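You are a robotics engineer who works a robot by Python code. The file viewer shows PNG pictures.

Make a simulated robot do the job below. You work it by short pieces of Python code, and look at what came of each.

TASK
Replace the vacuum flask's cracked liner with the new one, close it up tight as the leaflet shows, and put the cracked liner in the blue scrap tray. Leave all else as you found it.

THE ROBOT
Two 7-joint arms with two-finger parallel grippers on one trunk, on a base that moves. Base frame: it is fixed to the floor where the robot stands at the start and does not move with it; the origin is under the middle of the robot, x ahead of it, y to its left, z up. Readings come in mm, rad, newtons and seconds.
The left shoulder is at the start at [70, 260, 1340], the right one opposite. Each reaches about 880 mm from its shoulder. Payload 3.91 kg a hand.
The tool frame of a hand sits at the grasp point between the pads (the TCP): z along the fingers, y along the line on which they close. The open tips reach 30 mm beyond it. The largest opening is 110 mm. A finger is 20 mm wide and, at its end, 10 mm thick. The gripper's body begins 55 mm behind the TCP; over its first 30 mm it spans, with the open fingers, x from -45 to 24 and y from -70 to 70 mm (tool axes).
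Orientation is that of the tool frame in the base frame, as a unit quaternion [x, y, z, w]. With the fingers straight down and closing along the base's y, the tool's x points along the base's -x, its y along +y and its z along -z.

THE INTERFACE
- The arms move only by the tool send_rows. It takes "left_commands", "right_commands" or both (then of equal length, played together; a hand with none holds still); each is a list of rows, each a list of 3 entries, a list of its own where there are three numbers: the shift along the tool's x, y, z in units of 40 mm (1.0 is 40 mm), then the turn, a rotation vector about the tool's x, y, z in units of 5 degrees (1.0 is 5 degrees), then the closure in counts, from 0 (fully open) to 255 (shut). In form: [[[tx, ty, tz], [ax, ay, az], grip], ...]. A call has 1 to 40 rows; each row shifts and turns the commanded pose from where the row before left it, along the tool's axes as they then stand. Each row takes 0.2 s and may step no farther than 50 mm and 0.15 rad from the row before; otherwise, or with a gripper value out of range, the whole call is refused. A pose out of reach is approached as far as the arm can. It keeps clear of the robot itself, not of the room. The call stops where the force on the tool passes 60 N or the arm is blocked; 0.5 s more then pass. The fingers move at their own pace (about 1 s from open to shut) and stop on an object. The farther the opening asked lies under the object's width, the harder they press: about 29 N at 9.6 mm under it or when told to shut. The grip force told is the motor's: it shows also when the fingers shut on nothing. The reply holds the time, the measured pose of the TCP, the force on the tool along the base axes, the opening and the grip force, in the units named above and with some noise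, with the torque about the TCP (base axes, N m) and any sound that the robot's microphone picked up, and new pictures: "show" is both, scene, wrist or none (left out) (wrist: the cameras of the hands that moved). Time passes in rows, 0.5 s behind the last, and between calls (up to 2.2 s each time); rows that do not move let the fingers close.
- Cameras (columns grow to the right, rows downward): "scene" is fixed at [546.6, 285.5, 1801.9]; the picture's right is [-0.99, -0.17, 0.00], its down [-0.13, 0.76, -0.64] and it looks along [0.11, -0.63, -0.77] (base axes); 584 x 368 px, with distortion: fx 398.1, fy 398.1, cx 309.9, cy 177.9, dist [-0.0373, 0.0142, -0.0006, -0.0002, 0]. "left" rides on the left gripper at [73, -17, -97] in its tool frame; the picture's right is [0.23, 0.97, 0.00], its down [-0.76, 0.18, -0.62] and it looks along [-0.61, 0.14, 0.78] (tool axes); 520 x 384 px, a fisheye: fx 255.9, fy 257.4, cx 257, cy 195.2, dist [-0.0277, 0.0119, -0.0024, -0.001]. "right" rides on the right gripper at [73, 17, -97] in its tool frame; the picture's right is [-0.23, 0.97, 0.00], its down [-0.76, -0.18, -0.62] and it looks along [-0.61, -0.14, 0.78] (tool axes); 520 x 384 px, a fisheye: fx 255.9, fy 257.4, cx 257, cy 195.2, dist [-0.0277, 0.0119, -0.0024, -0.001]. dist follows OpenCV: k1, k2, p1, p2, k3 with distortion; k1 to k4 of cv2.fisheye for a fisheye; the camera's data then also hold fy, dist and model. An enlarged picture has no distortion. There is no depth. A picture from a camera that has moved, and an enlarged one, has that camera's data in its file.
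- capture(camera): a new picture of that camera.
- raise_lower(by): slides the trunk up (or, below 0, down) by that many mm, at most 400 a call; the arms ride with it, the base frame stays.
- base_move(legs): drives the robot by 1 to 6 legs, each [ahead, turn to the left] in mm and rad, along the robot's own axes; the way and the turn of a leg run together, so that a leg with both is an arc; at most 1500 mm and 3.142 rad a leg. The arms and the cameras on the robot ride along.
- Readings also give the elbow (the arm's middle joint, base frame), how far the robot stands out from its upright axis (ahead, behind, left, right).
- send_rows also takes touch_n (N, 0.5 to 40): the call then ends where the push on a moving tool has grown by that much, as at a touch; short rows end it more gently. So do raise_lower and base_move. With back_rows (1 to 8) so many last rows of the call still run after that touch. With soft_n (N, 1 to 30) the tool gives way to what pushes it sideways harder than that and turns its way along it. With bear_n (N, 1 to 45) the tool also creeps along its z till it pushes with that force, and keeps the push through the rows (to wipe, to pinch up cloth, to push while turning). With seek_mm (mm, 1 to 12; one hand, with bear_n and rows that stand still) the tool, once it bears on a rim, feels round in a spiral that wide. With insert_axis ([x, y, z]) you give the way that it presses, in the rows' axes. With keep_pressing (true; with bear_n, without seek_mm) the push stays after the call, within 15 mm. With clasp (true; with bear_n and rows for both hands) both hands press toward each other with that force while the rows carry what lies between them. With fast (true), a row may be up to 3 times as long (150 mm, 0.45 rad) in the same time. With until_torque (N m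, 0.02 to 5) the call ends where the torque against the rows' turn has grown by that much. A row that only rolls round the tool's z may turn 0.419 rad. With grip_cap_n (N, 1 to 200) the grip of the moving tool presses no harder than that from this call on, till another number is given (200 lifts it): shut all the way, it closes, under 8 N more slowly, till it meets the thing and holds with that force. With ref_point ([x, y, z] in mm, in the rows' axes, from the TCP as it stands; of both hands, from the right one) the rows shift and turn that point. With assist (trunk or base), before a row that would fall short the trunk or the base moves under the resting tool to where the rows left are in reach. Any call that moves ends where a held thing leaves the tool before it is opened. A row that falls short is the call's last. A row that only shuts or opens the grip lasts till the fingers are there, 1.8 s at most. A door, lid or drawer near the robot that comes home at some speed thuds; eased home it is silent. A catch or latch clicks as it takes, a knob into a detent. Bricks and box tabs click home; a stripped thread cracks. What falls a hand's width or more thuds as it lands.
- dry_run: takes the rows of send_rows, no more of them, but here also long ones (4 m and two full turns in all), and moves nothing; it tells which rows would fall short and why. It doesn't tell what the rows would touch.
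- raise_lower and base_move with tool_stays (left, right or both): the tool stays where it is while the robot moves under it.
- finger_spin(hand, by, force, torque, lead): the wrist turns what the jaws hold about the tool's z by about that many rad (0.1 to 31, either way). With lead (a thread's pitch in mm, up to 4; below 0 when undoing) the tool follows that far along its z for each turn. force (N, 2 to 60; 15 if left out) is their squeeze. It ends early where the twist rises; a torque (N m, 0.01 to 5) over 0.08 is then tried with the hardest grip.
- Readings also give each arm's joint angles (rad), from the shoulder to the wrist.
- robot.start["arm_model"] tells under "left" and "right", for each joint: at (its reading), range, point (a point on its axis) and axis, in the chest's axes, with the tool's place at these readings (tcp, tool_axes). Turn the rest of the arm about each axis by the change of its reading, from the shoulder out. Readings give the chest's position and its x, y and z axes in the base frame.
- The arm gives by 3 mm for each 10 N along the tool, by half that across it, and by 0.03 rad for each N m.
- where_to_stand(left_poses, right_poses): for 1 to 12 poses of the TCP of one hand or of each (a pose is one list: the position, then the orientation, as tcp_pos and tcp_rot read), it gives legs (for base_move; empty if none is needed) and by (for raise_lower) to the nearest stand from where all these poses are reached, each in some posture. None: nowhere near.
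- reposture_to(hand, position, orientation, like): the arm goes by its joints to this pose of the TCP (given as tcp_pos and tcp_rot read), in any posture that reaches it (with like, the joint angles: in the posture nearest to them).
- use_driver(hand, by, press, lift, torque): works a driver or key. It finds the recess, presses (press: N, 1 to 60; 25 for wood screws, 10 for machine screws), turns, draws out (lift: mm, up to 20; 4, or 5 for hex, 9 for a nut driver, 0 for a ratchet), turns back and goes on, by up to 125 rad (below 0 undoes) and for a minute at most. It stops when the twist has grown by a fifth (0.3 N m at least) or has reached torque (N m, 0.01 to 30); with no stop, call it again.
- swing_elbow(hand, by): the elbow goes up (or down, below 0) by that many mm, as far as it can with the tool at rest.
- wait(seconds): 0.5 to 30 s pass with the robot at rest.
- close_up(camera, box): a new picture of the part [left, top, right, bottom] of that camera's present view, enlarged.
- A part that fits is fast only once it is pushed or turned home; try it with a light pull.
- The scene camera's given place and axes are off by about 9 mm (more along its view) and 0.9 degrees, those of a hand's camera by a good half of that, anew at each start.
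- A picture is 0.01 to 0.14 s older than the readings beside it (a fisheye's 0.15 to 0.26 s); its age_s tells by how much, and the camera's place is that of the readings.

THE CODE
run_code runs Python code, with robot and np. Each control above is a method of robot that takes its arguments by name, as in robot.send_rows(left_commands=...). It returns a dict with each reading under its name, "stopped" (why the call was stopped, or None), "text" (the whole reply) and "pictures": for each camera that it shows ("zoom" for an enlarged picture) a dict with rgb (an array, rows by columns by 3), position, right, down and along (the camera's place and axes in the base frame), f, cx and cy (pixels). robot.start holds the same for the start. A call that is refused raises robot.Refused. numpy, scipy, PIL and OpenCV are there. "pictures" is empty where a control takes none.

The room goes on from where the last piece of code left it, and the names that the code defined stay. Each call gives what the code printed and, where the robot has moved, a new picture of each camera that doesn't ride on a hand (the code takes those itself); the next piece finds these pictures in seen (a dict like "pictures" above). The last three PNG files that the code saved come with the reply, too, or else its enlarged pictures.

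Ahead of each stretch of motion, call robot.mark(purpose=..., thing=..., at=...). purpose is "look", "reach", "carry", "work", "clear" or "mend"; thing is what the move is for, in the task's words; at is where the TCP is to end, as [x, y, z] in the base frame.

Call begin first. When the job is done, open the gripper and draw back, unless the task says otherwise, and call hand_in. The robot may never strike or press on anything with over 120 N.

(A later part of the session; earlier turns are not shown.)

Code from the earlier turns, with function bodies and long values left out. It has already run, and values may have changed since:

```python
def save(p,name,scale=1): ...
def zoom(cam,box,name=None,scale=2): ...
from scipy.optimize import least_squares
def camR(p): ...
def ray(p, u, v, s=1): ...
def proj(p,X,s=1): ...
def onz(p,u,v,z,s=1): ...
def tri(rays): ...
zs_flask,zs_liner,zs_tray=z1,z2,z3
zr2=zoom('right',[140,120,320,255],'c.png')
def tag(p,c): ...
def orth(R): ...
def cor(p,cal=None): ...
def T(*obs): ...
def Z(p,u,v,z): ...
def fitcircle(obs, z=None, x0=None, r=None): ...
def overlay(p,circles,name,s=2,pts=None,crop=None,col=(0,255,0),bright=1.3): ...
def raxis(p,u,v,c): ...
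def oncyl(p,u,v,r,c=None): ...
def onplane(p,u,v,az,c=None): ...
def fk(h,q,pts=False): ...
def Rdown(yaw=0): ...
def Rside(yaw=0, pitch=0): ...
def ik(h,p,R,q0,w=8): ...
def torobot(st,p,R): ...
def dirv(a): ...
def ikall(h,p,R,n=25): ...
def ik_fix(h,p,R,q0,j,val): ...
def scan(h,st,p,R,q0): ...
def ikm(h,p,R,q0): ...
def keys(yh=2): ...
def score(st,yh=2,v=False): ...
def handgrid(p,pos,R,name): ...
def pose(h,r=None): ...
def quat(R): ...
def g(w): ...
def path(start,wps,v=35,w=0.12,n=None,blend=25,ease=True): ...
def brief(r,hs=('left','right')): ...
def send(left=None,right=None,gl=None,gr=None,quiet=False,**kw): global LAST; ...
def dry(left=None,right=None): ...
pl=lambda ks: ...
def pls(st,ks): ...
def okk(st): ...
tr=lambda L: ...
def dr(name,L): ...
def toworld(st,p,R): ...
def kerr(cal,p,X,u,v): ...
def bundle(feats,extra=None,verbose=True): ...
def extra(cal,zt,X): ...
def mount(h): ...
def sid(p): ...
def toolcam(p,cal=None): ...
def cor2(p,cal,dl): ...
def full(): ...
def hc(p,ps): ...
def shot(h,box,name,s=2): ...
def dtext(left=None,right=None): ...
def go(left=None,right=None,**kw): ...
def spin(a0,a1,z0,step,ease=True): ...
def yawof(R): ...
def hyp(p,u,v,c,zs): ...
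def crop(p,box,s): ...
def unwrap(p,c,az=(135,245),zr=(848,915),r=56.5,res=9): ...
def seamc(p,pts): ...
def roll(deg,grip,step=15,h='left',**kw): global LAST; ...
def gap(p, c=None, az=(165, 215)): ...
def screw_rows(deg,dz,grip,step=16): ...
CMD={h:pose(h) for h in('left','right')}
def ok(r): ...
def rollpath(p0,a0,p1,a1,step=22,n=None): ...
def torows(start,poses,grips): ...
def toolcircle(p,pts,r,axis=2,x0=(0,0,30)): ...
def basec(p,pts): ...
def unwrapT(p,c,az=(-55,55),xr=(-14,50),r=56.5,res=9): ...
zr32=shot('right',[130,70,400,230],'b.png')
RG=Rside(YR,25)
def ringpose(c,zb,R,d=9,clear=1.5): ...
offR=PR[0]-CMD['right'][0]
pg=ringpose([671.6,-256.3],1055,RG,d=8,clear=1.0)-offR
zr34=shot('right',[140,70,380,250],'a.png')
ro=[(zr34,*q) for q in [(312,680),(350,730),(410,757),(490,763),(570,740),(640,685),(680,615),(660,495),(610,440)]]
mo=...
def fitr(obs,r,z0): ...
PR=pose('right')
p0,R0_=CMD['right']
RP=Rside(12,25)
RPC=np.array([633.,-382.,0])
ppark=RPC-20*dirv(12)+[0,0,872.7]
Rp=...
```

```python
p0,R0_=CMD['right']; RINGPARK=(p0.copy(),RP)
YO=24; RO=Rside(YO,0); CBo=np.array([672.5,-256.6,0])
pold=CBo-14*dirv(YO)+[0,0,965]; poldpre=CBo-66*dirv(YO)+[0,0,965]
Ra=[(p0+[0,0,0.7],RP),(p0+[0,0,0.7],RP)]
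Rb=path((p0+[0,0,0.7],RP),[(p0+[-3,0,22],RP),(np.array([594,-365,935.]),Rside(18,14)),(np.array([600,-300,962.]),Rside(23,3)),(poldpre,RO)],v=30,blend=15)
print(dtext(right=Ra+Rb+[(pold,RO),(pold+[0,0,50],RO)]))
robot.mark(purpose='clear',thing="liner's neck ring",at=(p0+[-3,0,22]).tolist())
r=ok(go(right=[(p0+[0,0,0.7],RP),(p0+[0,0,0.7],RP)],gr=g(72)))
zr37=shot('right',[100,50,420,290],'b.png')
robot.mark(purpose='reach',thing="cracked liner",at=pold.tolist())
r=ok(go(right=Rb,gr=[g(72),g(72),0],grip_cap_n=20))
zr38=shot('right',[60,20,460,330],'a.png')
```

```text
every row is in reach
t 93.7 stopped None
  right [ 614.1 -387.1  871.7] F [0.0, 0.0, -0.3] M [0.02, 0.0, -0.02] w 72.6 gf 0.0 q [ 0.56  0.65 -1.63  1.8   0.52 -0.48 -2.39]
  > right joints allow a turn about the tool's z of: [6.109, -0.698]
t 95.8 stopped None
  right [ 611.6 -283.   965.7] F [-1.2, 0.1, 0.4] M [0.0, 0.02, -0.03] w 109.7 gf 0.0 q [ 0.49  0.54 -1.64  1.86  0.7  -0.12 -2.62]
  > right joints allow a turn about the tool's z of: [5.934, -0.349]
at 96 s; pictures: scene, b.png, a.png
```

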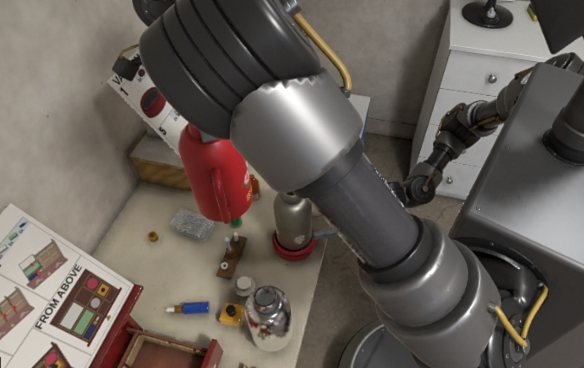

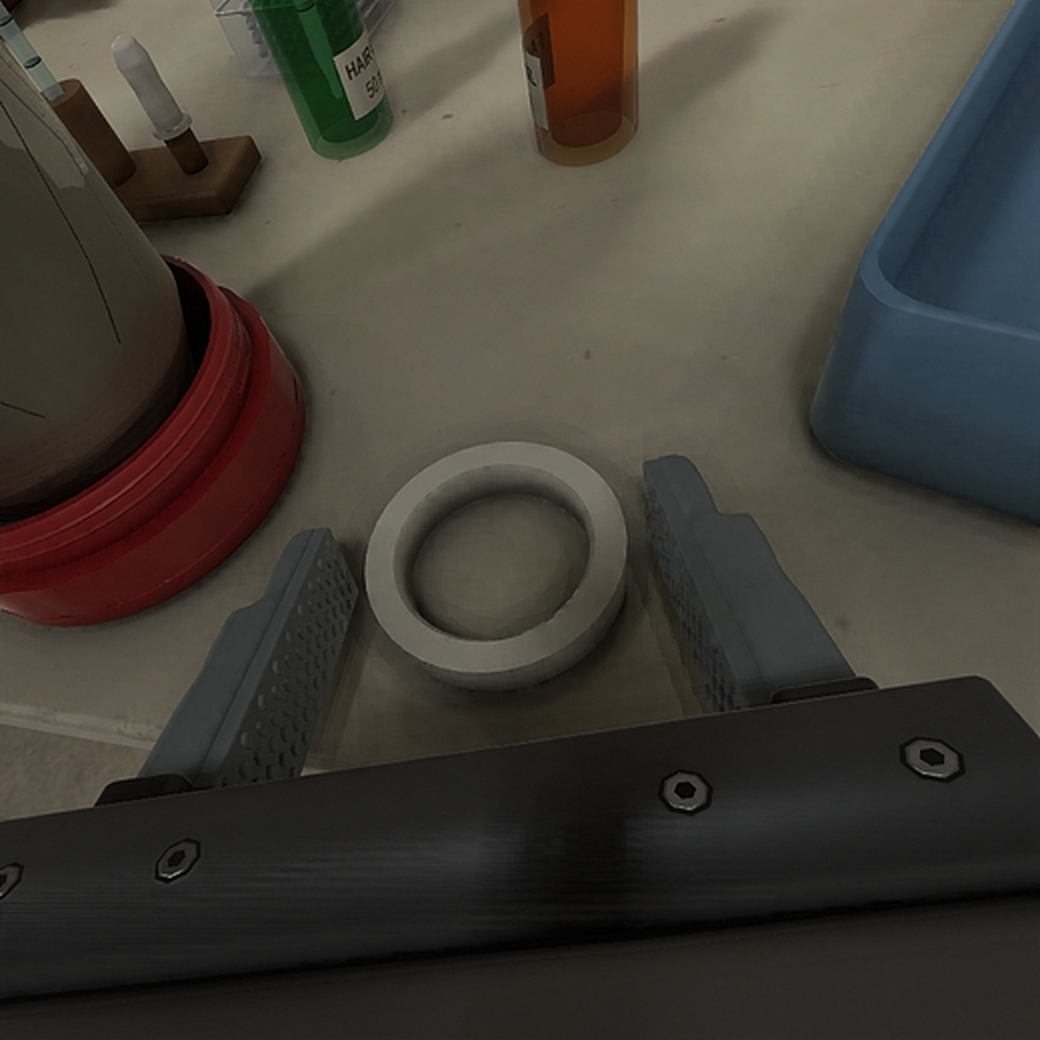

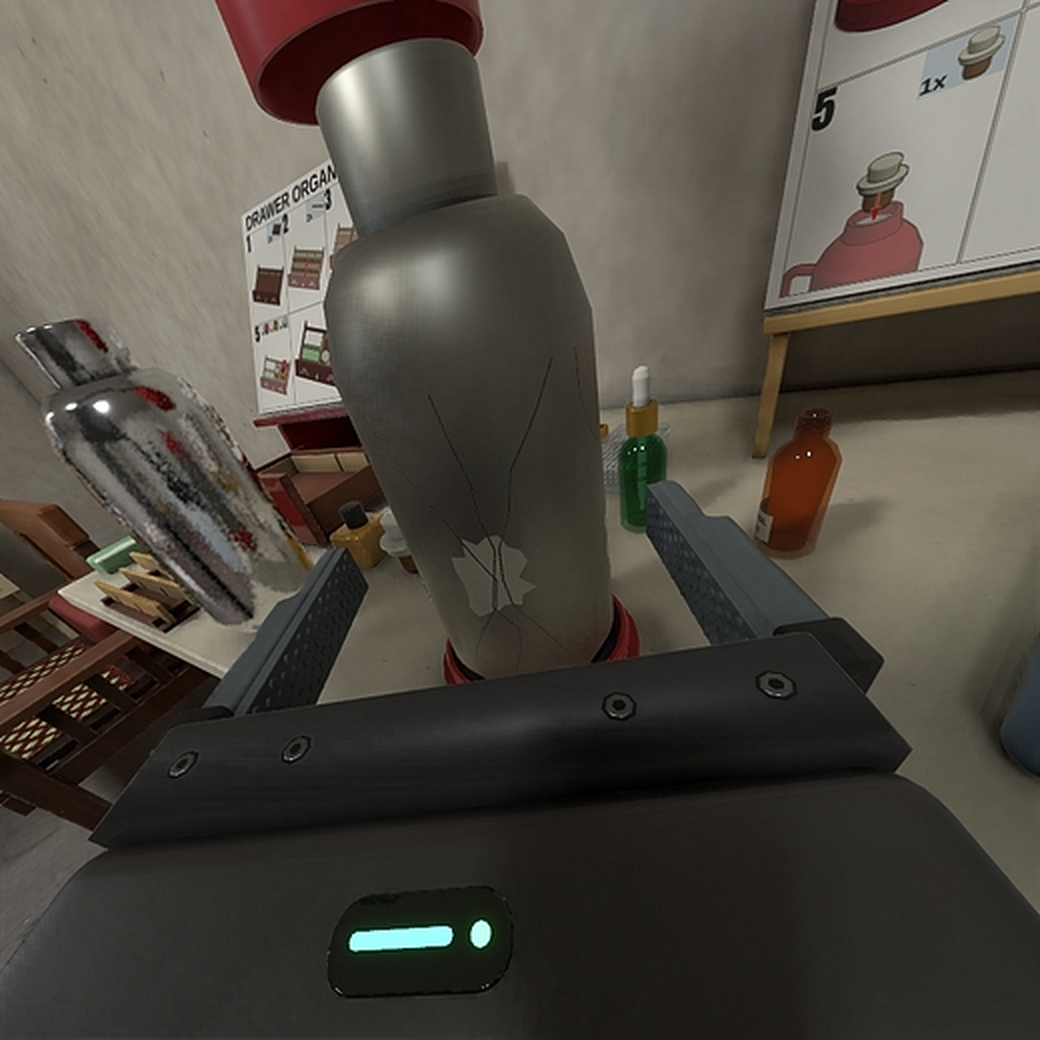

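```python
print([raxis(zr38,u,v,CBo[:2]) for u,v in [(340,385),(385,495),(430,595),(598,400),(605,510),(610,600),(320,105),(350,210),(478,65),(496,185)]])
offR=pose('right')[0]-CMD['right'][0]; print(offR)
Rp=path(CMD['right'],[(pold,RO)],n=4)
r=ok(go(right=Rp+[Rp[-1]],gr=[0,0,0,g(102),255]))
OLDGRIP=(pold.copy(),RO); OLDGRIP_read=pose('right')
zr39=shot('right',[60,20,460,330],'a.png')
```

```text
[(43.0, 1023.9), (44.1, 984.4), (43.9, 932.4), (-46.2, 998.2), (-46.0, 953.6), (-45.3, 901.9), (19.3, 1083.2), (20.6, 1063.6), (-22.8, 1081.5), (-22.3, 1059.9)]
[-0.61  0.44  0.7 ]
t 98.0 stopped None
  right [ 660.5 -261.9  965.4] F [0.4, -1.2, 1.5] M [-0.05, 0.0, 0.01] w 88.8 gf 19.2 q [ 0.54  0.42 -1.6   1.74  0.64 -0.14 -2.57]
  > right joints allow a turn about the tool's z of: [6.109, -0.524]
at 98 s; pictures: scene, a.png
```

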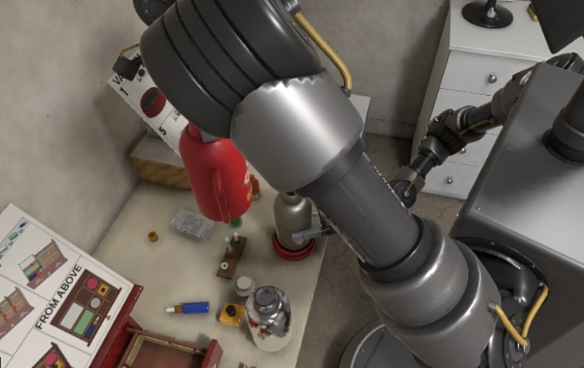

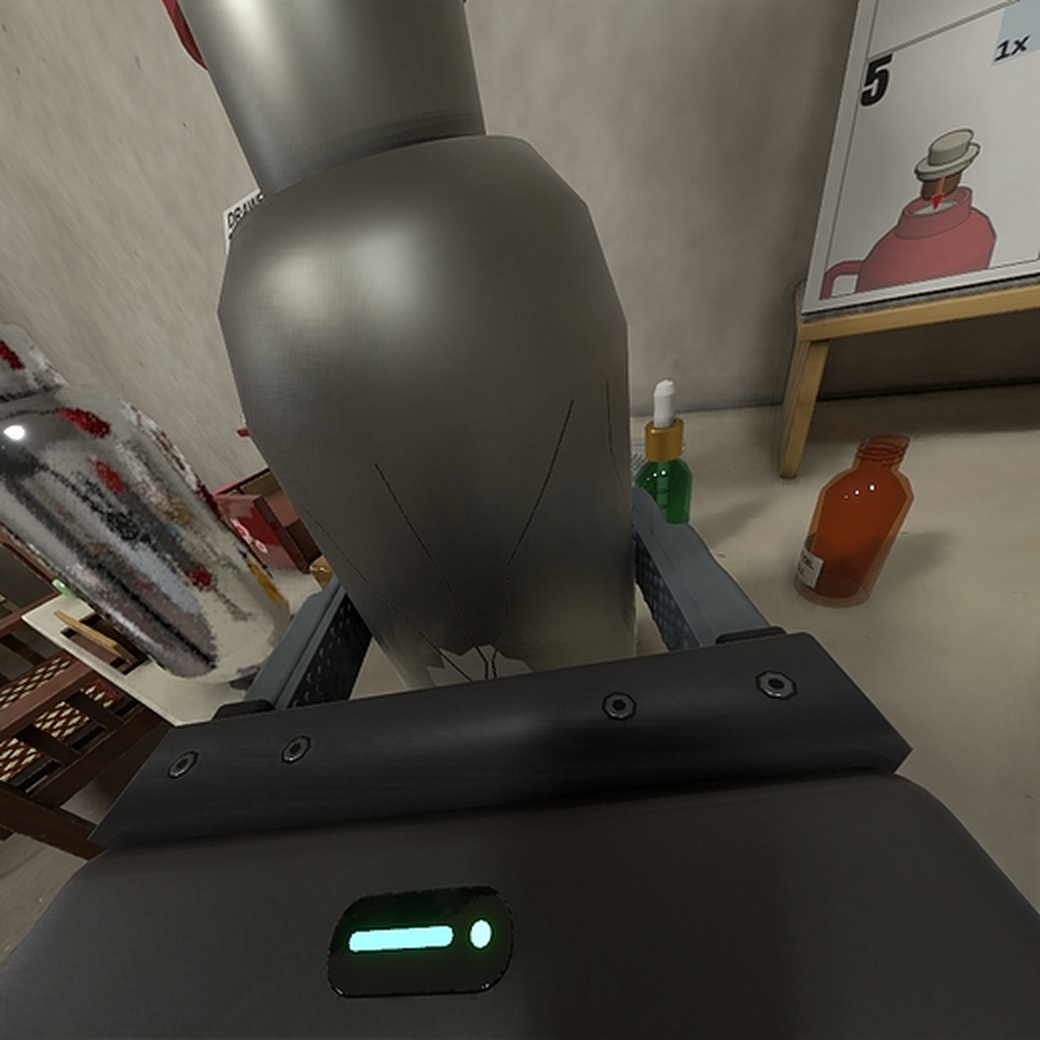

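```python
cs=[T((zs_tray,*a),(zr2,*b)) for a,b in [((400,108),(250,782)),((167,300),(527,829)),((738,630),(650,388)),((958,398),(293,312))]]; print(cs)
cs=np.array([c[0] for c in cs]); TC=cs.mean(0); ax=(cs[0]+cs[1]-cs[2]-cs[3]); TY=np.degrees(np.arctan2(ax[1],ax[0])); print(TC,TY)
zrim=TC[2]
e1=dirv(TY); e2=dirv(TY+90)
for nm,pts in(('inner rim',[(291,340),(272,550),(254,750),(400,808),(540,780),(590,610),(645,425),(480,345)]),):
    print(nm,[(round(float((Z(zr2,u,v,zrim)-TC)@e1),1),round(float((Z(zr2,u,v,zrim)-TC)@e2),1)) for u,v in pts])
print('tray corner from right cam',Z(zr37,866,285,zrim),'stand leg',Z(zr38,762,456,850),Z(zr32,748,182,850))
OBS=[('orange',814,-392,18,850,943),('green',844,-291,18,850,968),('shell',795,-175,60,1128,1400),('base',673,-258,57,850,886),('ring',634,-382,30,850,861)]
def clear(L,obs=OBS):
    out={}
    prof=[(-107,18),(-97,36),(-80,45),(-40,45),(0,45),(30,45),(55,45),(75,40),(90,28),(105,21),(119,21)]
    a=np.linspace(0,2*np.pi,16,endpoint=False)
    pts=np.array([[x,r*np.cos(t),14+r*np.sin(t)] for x,r in prof for t in a]+[[x,y,z] for x in(-45,24) for y in(-70,0,70) for z in(-55,-110)]+[[105,17,-105],[80,17,-85]])
    for P,Q in L:
        W=P+pts@Q.T
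        for n,x,y,r,z0,z1 in obs:
            dr_=np.maximum(np.hypot(W[:,0]-x,W[:,1]-y)-r,0); dz=np.maximum(np.maximum(z0-W[:,2],W[:,2]-z1),0)
            out[n]=min(out.get(n,1e9),round(float(np.hypot(dr_,dz).min())))
        out['zmin']=min(out.get('zmin',1e9),round(float(W[:,2].min())))
    return out
RT=Rside(TY,90); ptray=np.array([TC[0],TC[1],912.5])-6*e1
lift=(pold+[0,0,48],RO)
cands={'A':[(np.array([690,-400,1020.]),Rside(0,25)),(np.array([745,-530,1020.]),Rside(-22,62)),(ptray+[0,0,70],RT)],
       'B':[(np.array([720,-400,1040.]),Rside(0,20)),(np.array([775,-550,1020.]),Rside(-25,55)),(ptray+[0,0,60],RT)],
       'C':[(np.array([690,-400,1020.]),Rside(15,35)),(np.array([735,-520,1000.]),Rside(0,72)),(ptray+[0,0,60],RT)],
       'D':[(np.array([700,-420,1020.]),Rside(-10,10)),(np.array([760,-570,1010.]),Rside(TY,40)),(ptray+[0,0,60],RT)]}
for k,w in cands.items():
    L=path(lift,w,v=35,w=0.125)
    print(k,len(L),clear(L),dtext(right=[lift]+L+[(ptray,RT)])[:200])
```

```text
[(array([ 837.01, -692.93,  890.55]), [0.5, 0.5]), (array([ 894.74, -572.52,  895.1 ]), [0.6, 0.6]), (array([ 667.49, -455.76,  891.65]), [0.2, 0.2]), (array([ 608.48, -575.17,  890.3 ]), [0.3, 0.3])]
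[ 751.93 -574.09  891.9 ] -27.229450712456693
inner rim [(-115.9, -66.2), (-15.2, -66.2), (106.6, -66.2), (129.6, 4.8), (93.0, 66.8), (-16.7, 67.7), (-113.2, 68.6), (-131.5, 1.5)]
tray corner from right cam [ 670.59 -455.94  891.9 ] stand leg [ 979.89 -388.03  850.  ] [ 977.68 -384.62  850.  ]
A 17 {'orange': 69, 'green': 105, 'shell': 64, 'base': 19, 'ring': 48, 'zmin': 905} every row is in reach
B 18 {'orange': 49, 'green': 91, 'shell': 62, 'base': 21, 'ring': 65, 'zmin': 907} every row is in reach
C 18 {'orange': 61, 'green': 105, 'shell': 64, 'base': 18, 'ring': 47, 'zmin': 904} every row is in reach
D 19 {'orange': 54, 'green': 98, 'shell': 64, 'base': 20, 'ring': 51, 'zmin': 902} every row is in reach
at 98 s; pictures: scene
```

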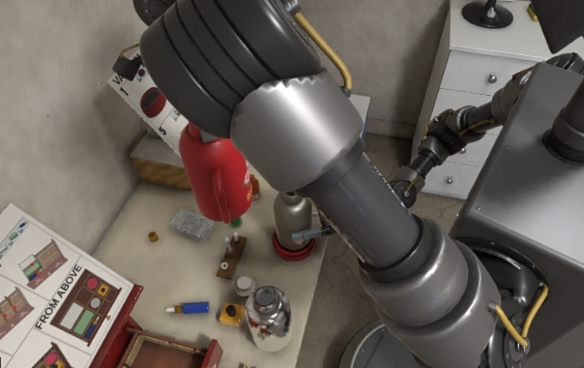

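```python
robot.mark(purpose='carry',thing="cracked liner",at=ptray.tolist())
zs40a=shot('scene',[262,215,332,272],'b.png')
r=ok(go(right=[(pold+[0,0,d],RO) for d in (2,6,11)]))
zs40=shot('scene',[262,215,332,272],'a.png')
```

```text
t 99.0 stopped None
  right [ 658.6 -262.3  974.7] F [0.3, 1.0, -2.7] M [-0.03, 0.03, 0.0] w 88.7 gf 18.4 q [ 0.55  0.43 -1.6   1.78  0.64 -0.17 -2.58]
  > right joints allow a turn about the tool's z of: [6.109, -0.524]
at 99 s; pictures: scene, b.png, a.png
```

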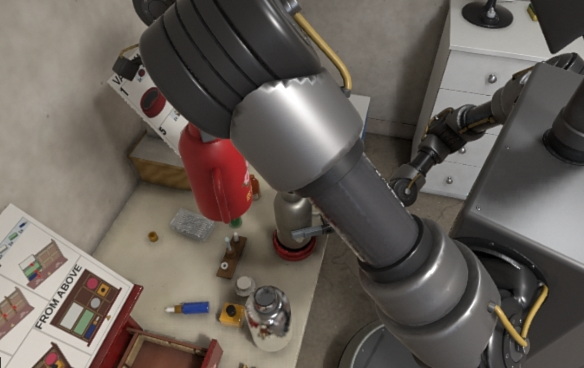

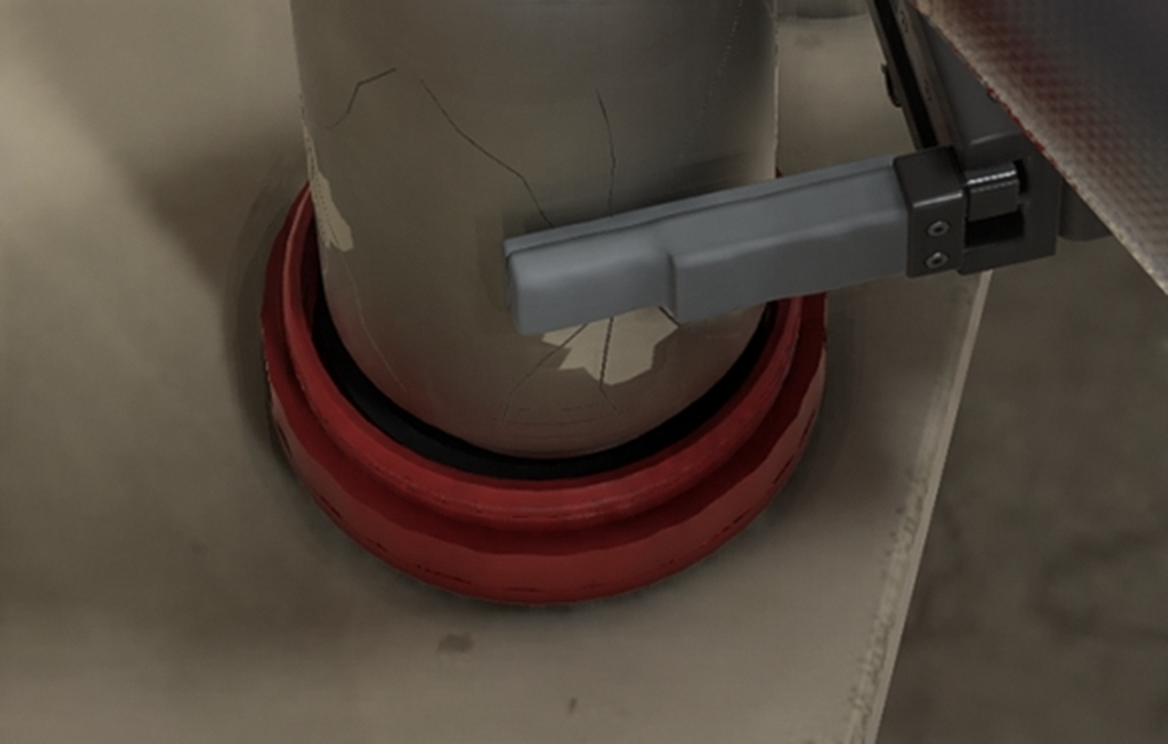

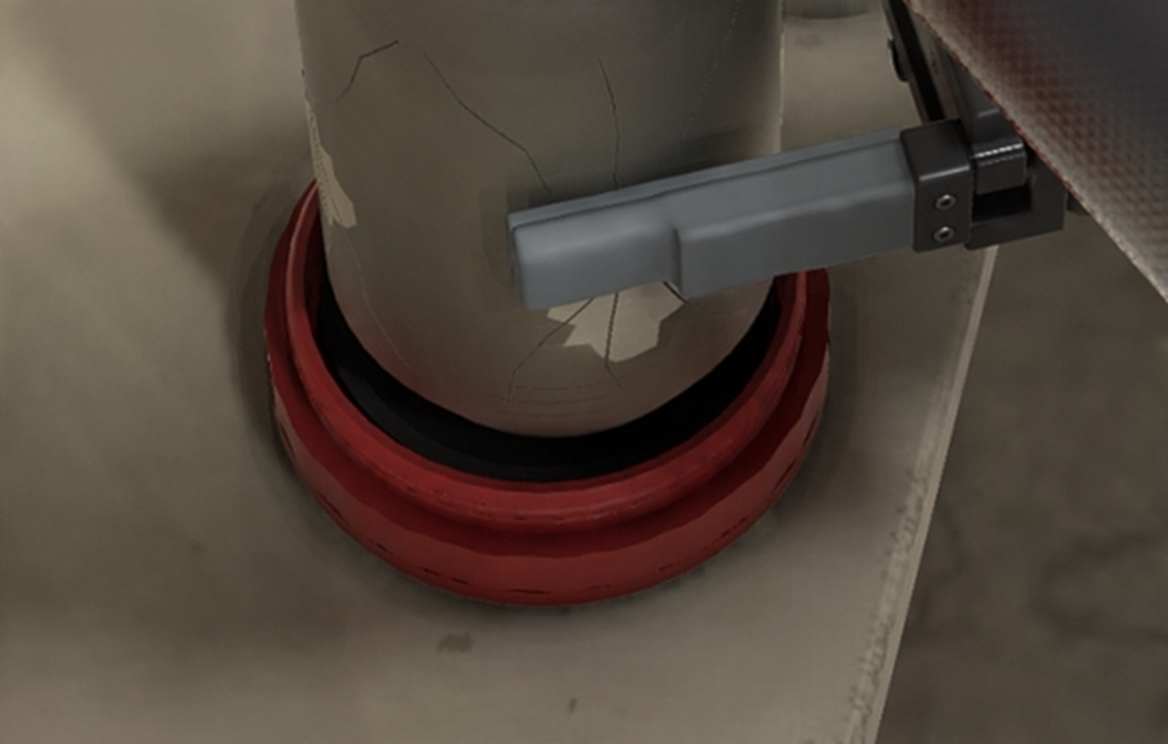

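```python
w=[(pold+[0,0,55],RO)]+cands['A'][:2]+[(ptray+[0,0,75],RT),(ptray+[0,0,48],RT)]
L=path(CMD['right'],w,v=32,w=0.115,blend=14); print(len(L),clear(L[2:]))
r=ok(go(right=L)); print(r['right_elbow'],r['chest position'])
R41=hc(tag(robot.capture(camera='right')['pictures']['right'],'right'),pose('right')); save(R41,'a.png',2)
L41=shot('left',[290,90,450,240],'b.png'); zs41=shot('scene',[225,100,365,200],'c.png')
```

```text
21 {'orange': 69, 'green': 106, 'shell': 62, 'base': 23, 'ring': 49, 'zmin': 902}
t 103.8 stopped None
  right [ 745.5 -571.5  958.9] F [-1.5, -0.7, -2.3] M [0.02, 0.0, 0.01] w 88.7 gf 18.9 q [ 1.4   0.   -1.77  0.26 -1.35  0.15 -1.23]
  > right joints allow a turn about the tool's z of: [4.189, -2.443]
[527.8, -490.1, 1269.0] [226.9, -96.6, 1343.3]
at 104 s; pictures: scene, a.png, b.png, c.png
```

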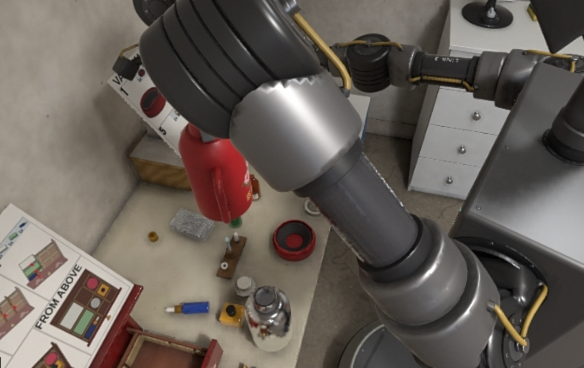

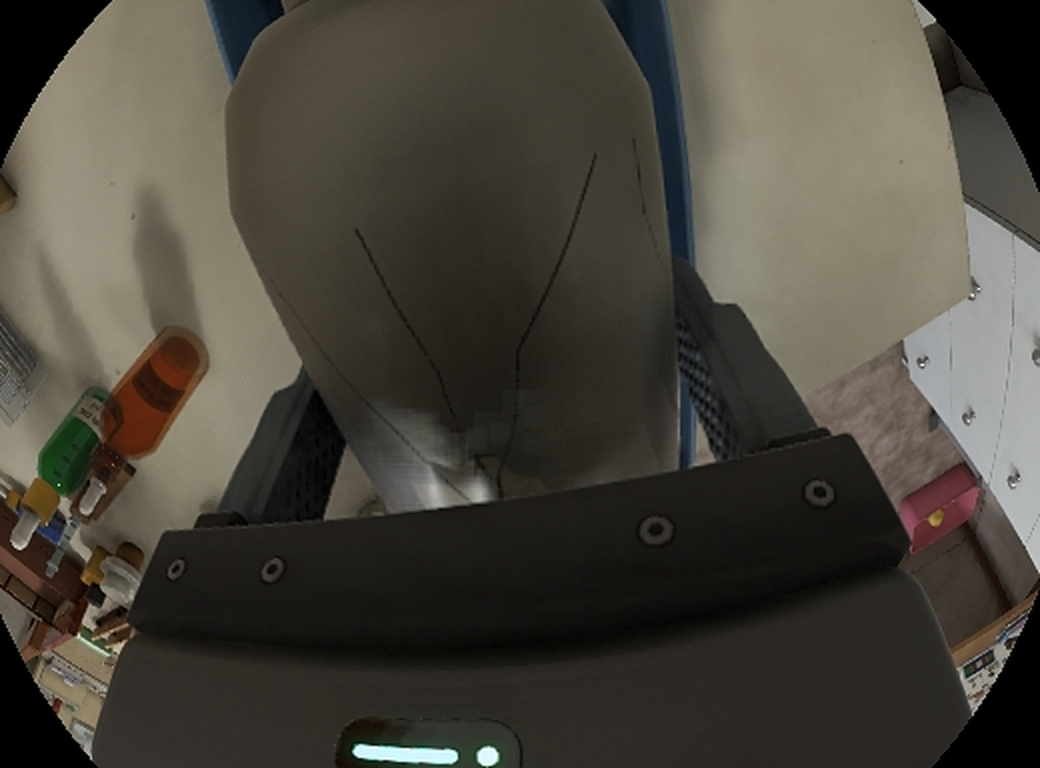

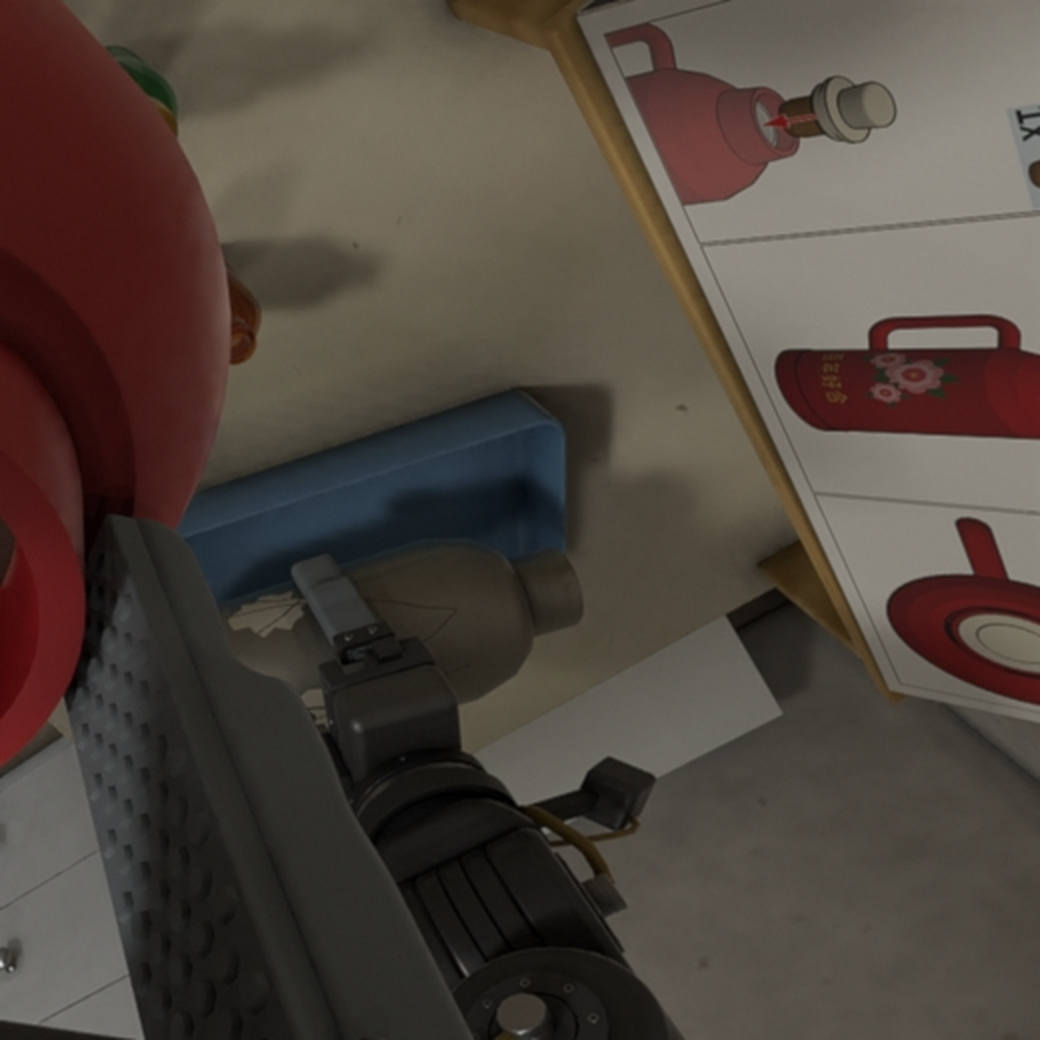

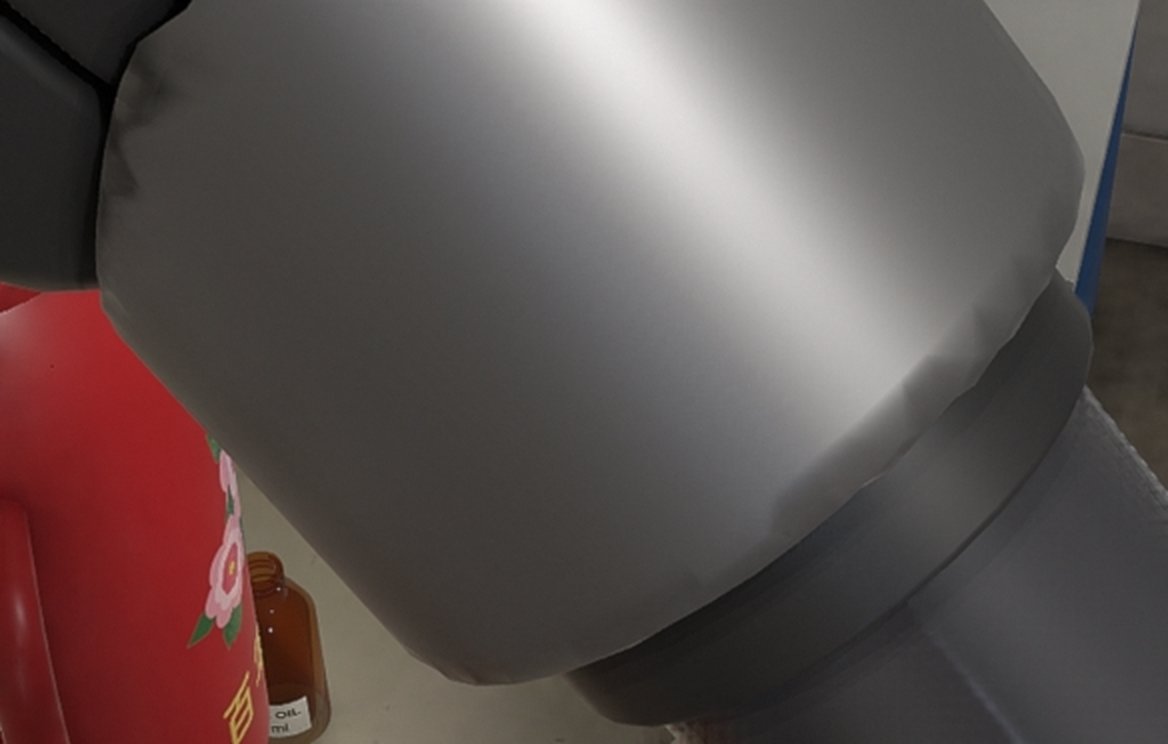

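```python
def tc(P): return (round(float((P-TC)@e1),1),round(float((P-TC)@e2),1))
print('right rim outer',[tc(Z(R41,u,v,zrim)) for u,v in [(664,30),(684,150),(693,250),(695,450)]],'left rim outer',[tc(Z(R41,u,v,zrim)) for u,v in [(208,10),(232,75)]])
print('from left cam',[tc(Z(L41,u,v,zrim)) for u,v in [(200,530),(530,423),(565,450),(565,540)]])
print('tcp',tc(pose('right')[0]),'mouth seen',proj(cor(L41),pose('right')[0]+pose('right')[1]@[119,0,14],2))
print(dtext(right=[(ptray+[0,0,z],RT) for z in(30,10,0,-5)]))
```

```text
right rim outer [(63.7, -67.2), (23.1, -68.0), (-13.7, -68.2), (-115.0, -68.1)] left rim outer [(114.3, 69.8), (87.6, 68.6)]
from left cam [(-55.2, 69.0), (117.4, 68.2), (134.3, 45.0), (133.8, -13.6)]
tcp (-6.9, -0.6) mouth seen [[569.38 584.83]]
every row is in reach
at 104 s; pictures: scene
```

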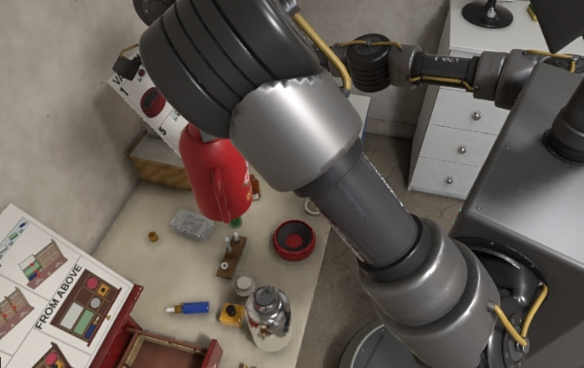

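```python
r=ok(go(right=path(CMD['right'],[(ptray+[0,0,7],RT)],n=5))); print(r['chest position'])
r=go(right=[(ptray+[0,0,7-1.5*i],RT) for i in range(1,10)],touch_n=3.0); print(r['chest position']); brief(r,['left'])
L42=shot('left',[290,90,450,240],'b.png')
```

```text
t 105.4 stopped None
  right [ 746.5 -570.5  917.9] F [0.0, 0.2, -2.5] M [-0.02, -0.03, 0.0] w 88.7 gf 18.9 q [ 1.36 -0.04 -2.2   0.3  -1.14  0.5  -1.  ]
  > right joints allow a turn about the tool's z of: [4.014, -2.443]
[226.3, -96.4, 1342.9]
t 107.3 stopped stopped in row 7 (right hand): the force on the tool changed by as much as was asked; the commanded pose now lies on the row's line, as far along as the tool got
  right [ 746.1 -572.1  912. ] F [0.3, -0.2, -0.9] M [0.0, -0.01, 0.02] w 88.7 gf 19.0 q [ 1.35 -0.04 -2.23  0.3  -1.12  0.52 -0.99]
  > right joints allow a turn about the tool's z of: [4.014, -2.443]
  > stopped in row 7 (right hand): the force on the tool changed by as much as was asked; the commanded pose now lies on the row's line, as far along as the tool got
[226.3, -96.2, 1342.8]
t 107.3 stopped stopped in row 7 (right hand): the force on the tool changed by as much as was asked; the commanded pose now lies on the row's line, as far along as the tool got
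  left [ 794.4 -175.4 1364.9] F [-1.0, 0.0, -1.7] M [-0.02, -0.01, -0.01] w 60.0 gf 28.5 q [ 2.47  0.16 -2.29  1.43 -1.2   0.94  0.46]
  > right joints allow a turn about the tool's z of: [4.014, -2.443]
  > stopped in row 7 (right hand): the force on the tool changed by as much as was asked; the commanded pose now lies on the row's line, as far along as the tool got
at 107 s; pictures: scene, b.png
```

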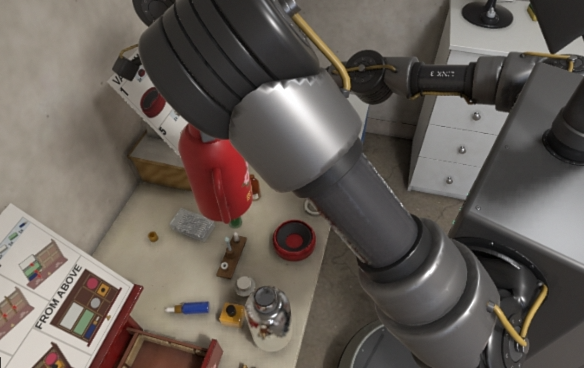

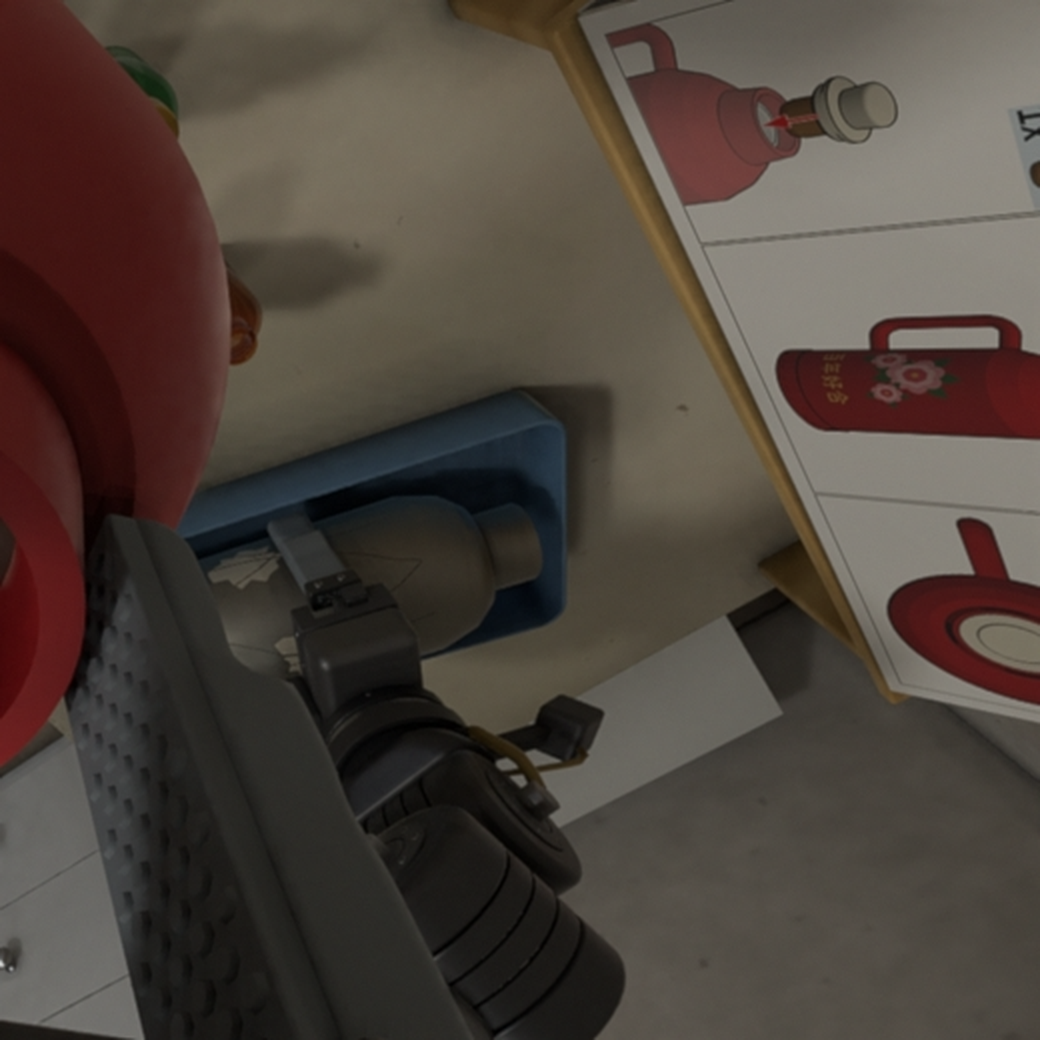

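```python
p0,R0_=CMD['right']; CN=np.array([673.6,-6.0,0])
def plan_new(yn,back=70,mid=(590,-250,975,20,8)):
    RN=Rside(yn,0); pre_=CN-back*dirv(yn)+[0,0,959]
    w=[(p0+[0,0,78],RT),(np.array([720,-520,1010.]),Rside(-20,65)),(np.array([650,-390,1000.]),Rside(0,28)),(np.array(mid[:3],float),Rside(*mid[3:])),(CN-(back+35)*dirv(yn)+[0,-20,962],Rside(yn-3,0)),(pre_,RN)]
    L=path((p0,RT),w,v=42,w=0.125,blend=25)
    gp=CN-14*dirv(yn)+[0,0,959]
    return L,[(gp,RN),(gp+[0,0,55],RN),(pold+[0,0,55],RO),(pold,RO)]
for yn,mid in[(30,(600,-250,975,20,8)),(40,(600,-250,975,22,8)),(50,(610,-250,975,25,8))]:
    L,L2=plan_new(yn,mid=mid); print(yn,len(L),dtext(right=L+L2)[:260])
```

```text
30 23 every row is in reach
40 23 every row is in reach
50 23 every row is in reach
at 107 s; pictures: scene
```

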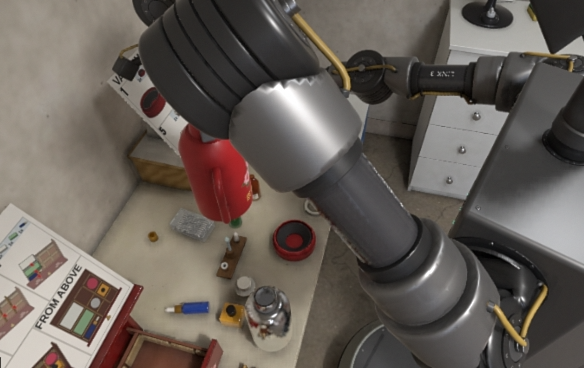

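```python
YN=40; RN=Rside(YN,0); L,L2=plan_new(YN,mid=(600,-250,975,22,8)); L[-1]=(L[-1][0]-[0,0,2],L[-1][1])
robot.mark(purpose='clear',thing="cracked liner",at=(p0+[0,0,78]).tolist())
r=ok(go(right=[(p0,RT),(p0,RT)],gr=g(99)))
robot.mark(purpose='reach',thing="new liner",at=(CN-14*dirv(YN)+[0,0,957]).tolist())
r=ok(go(right=L,gr=[g(99)]*4+[0]))
zr43=shot('right',[60,20,460,330],'a.png'); L43=shot('left',[290,90,450,240],'b.png'); zs43=shot('scene',[230,200,345,365],'c.png')
```

```text
t 107.9 stopped None
  right [ 746.4 -571.9  911.7] F [0.6, 0.3, -0.3] M [0.0, 0.0, -0.01] w 98.7 gf 0.7 q [ 1.35 -0.04 -2.24  0.3  -1.11  0.54 -0.98]
  > right joints allow a turn about the tool's z of: [4.014, -2.443]
t 113.2 stopped None
  right [620.4 -49.4 959.6] F [0.7, -0.5, 0.0] M [-0.02, -0.03, 0.0] w 109.3 gf 0.0 q [ 0.73 -0.01 -2.14  1.56  0.91 -0.28 -2.45]
  > right joints allow a turn about the tool's z of: [6.283, -0.698]
at 113 s; pictures: scene, a.png, b.png, c.png
```

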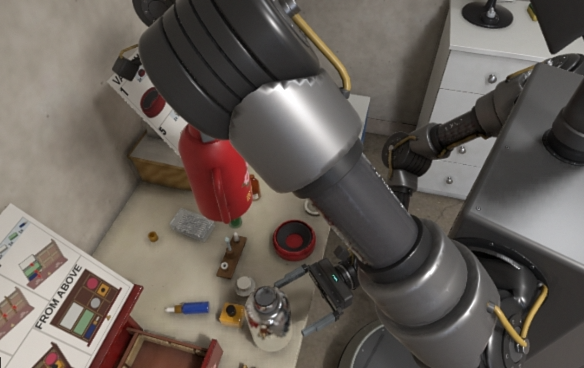

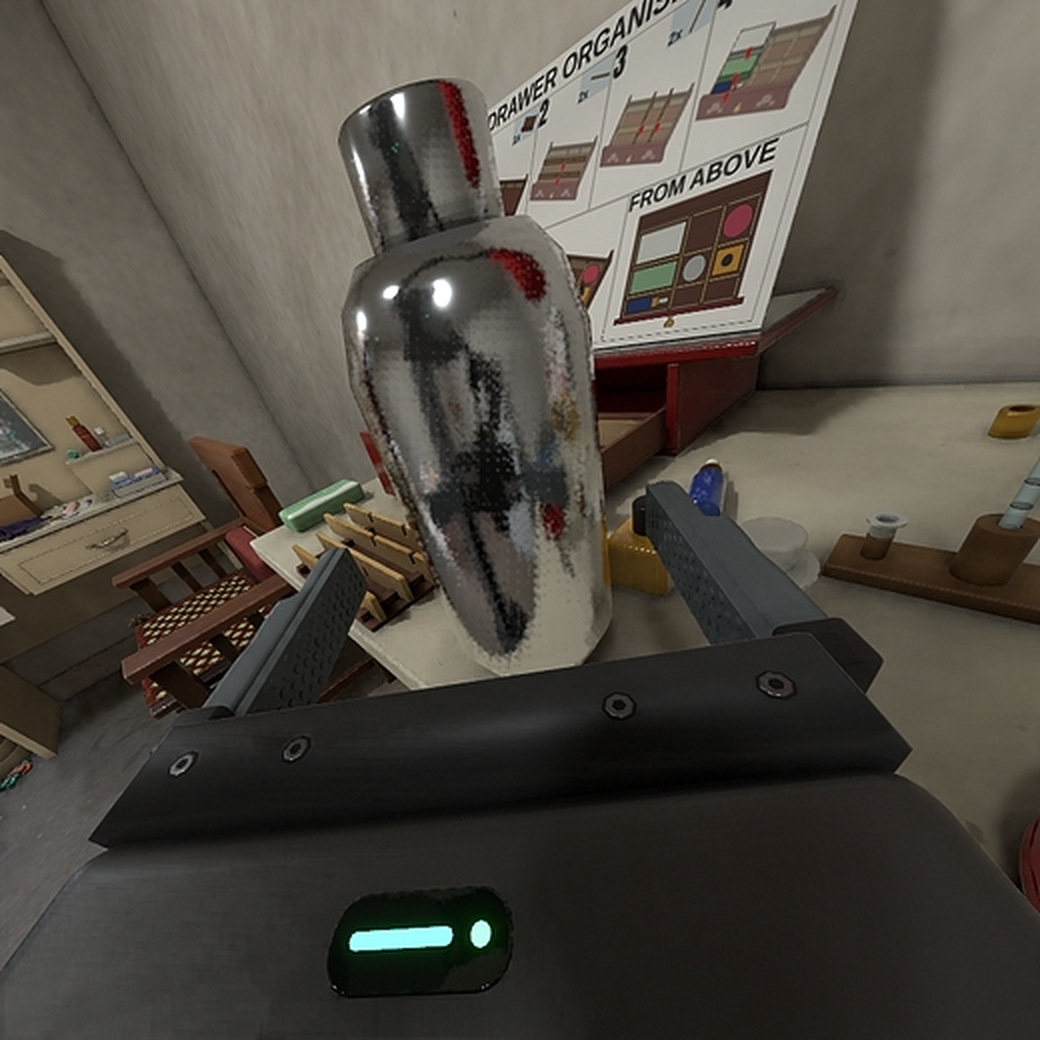

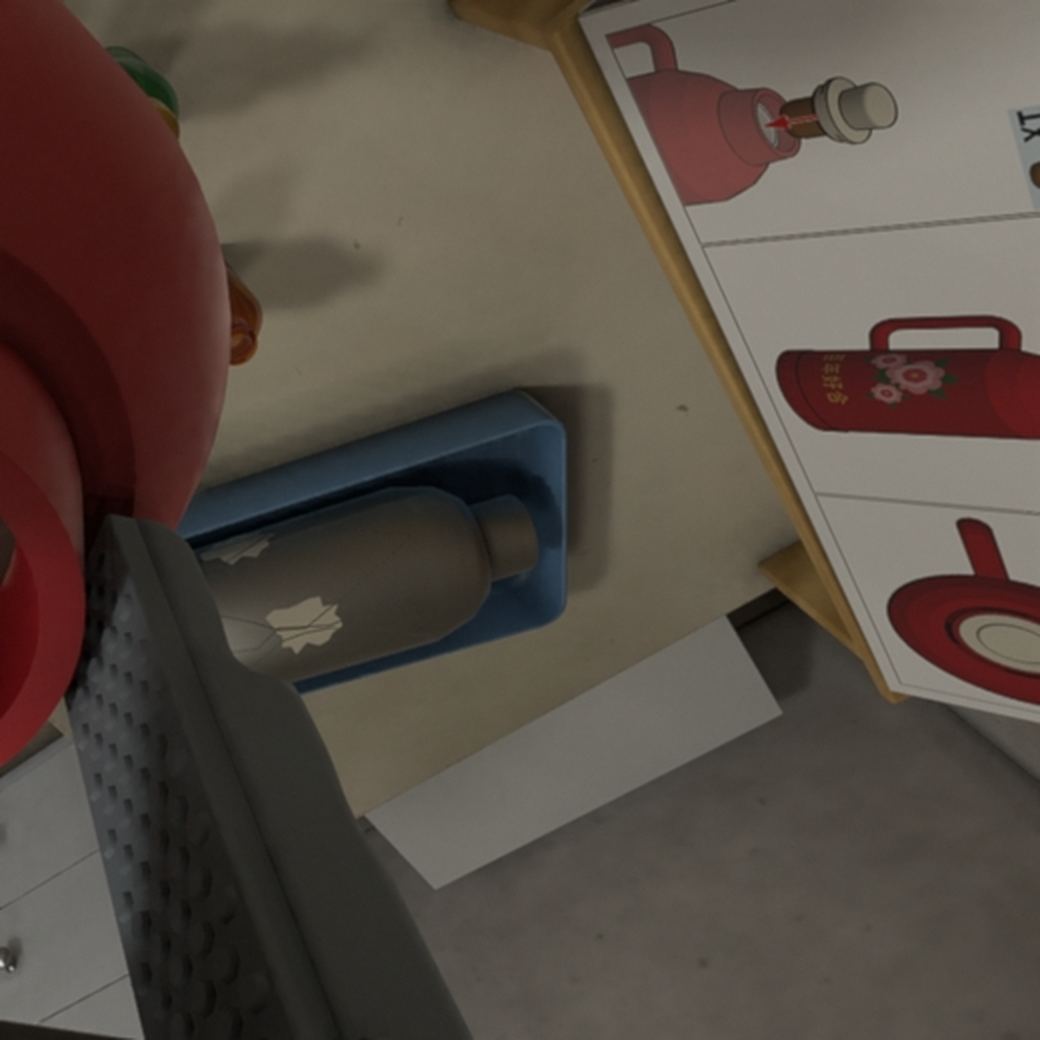

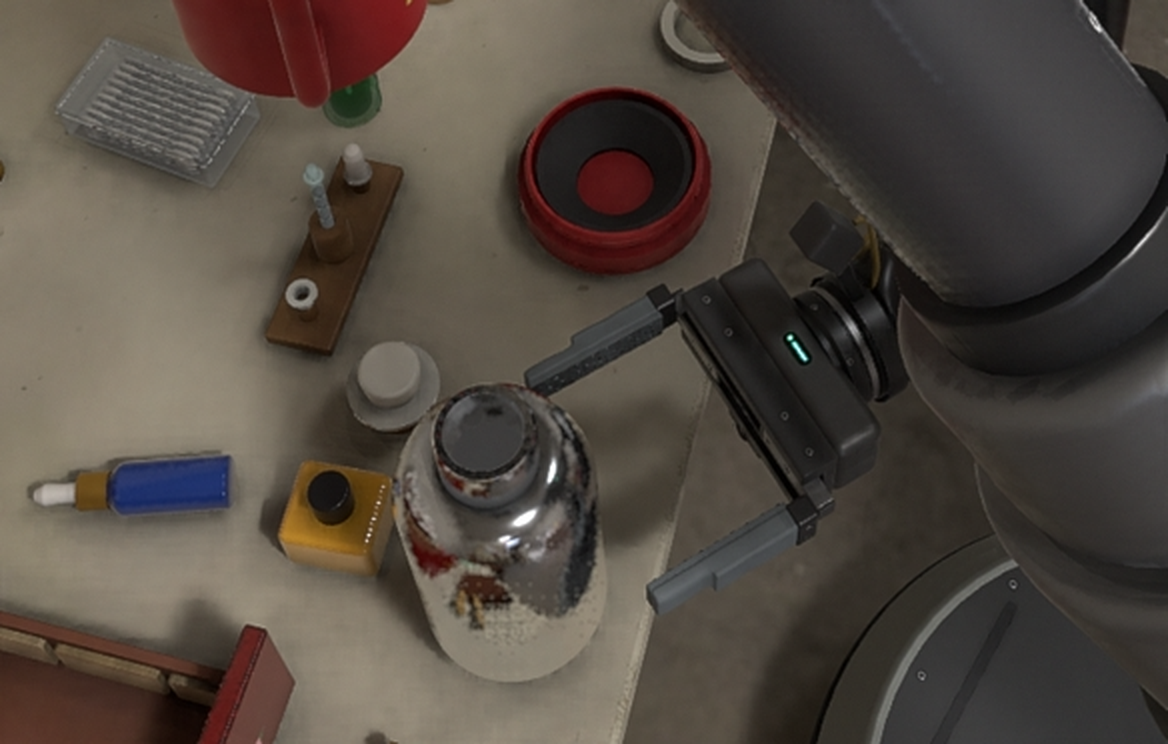

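```python
def axisfit(p,pts):
    # pts: (u,v,radius); axis along tool x; gives (y,z) in the tool frame
    q=toolcam(p); rays=[(ray(q,u,v,2),r_) for u,v,r_ in pts]
    def res(x):
        out=[]
        for (o,d),r_ in rays:
            n=np.array([-d[2],d[1]])/np.hypot(d[1],d[2]); out.append(abs((x-o[1:])@n)-r_)
        return out
    s=least_squares(res,[0,50.]); return s.x,s.fun.round(1)
print('old pre',axisfit(zr38,[(385,495,45),(430,595,45),(598,400,45),(605,510,45),(610,600,45)]))
print('old gripped',axisfit(zr39,[(250,440,45),(290,510,45),(330,575,45),(629,360,45),(631,470,45),(636,640,45)]))
a=axisfit(zr43,[(358,410,45),(400,505,45),(440,595,45),(597,400,45),(604,490,45),(611,600,45)]); print('new pre',a)
PR=pose('right'); print(PR[0]+PR[1]@[0,*a[0]], PR[0]-CMD['right'][0])
print('mouth height',[raxis(zr43,u,v,(PR[0]+PR[1]@[0,*a[0]])[:2]) for u,v in[(340,135),(485,100)]],[raxis(zr38,u,v,CBo[:2]) for u,v in[(317,100),(477,60)]])
```

```text
old pre (array([ 1.21, 66.78]), array([ 0.3, -0.3,  0.3,  0.1, -0.4]))
old gripped (array([-0.53, 12.67]), array([-0.3,  0.2,  0.2, -0.1, -0.2,  0.3]))
new pre (array([ 2.53, 73.83]), array([ 0.8,  0.1, -0.9, -0.2,  0.2,  0. ]))
[678.36  -3.6  959.96] [0.42 1.6  2.6 ]
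mouth height [(20.6, 1074.1), (-21.3, 1072.2)] [(19.6, 1084.1), (-22.7, 1082.3)]
at 113 s; pictures: none, as the robot has not moved
```

```python
p0,R0_=CMD['right']; pnew=p0+R0_@[-3,1.7,60]
Rp=path(CMD['right'],[(pnew,RN)],n=5)
r=ok(go(right=Rp+[Rp[-1]],gr=[0,0,0,0,g(102),255]))
zr44=shot('right',[60,20,460,330],'a.png')
```

```text
t 115.3 stopped None
  right [667.1 -11.9 955.9] F [1.2, -1.0, 0.2] M [-0.02, 0.01, 0.02] w 88.0 gf 19.1 q [ 0.73 -0.13 -2.07  1.34  0.8  -0.25 -2.33]
  > right joints allow a turn about the tool's z of: [3.491, -0.873]
at 115 s; pictures: scene, a.png
```

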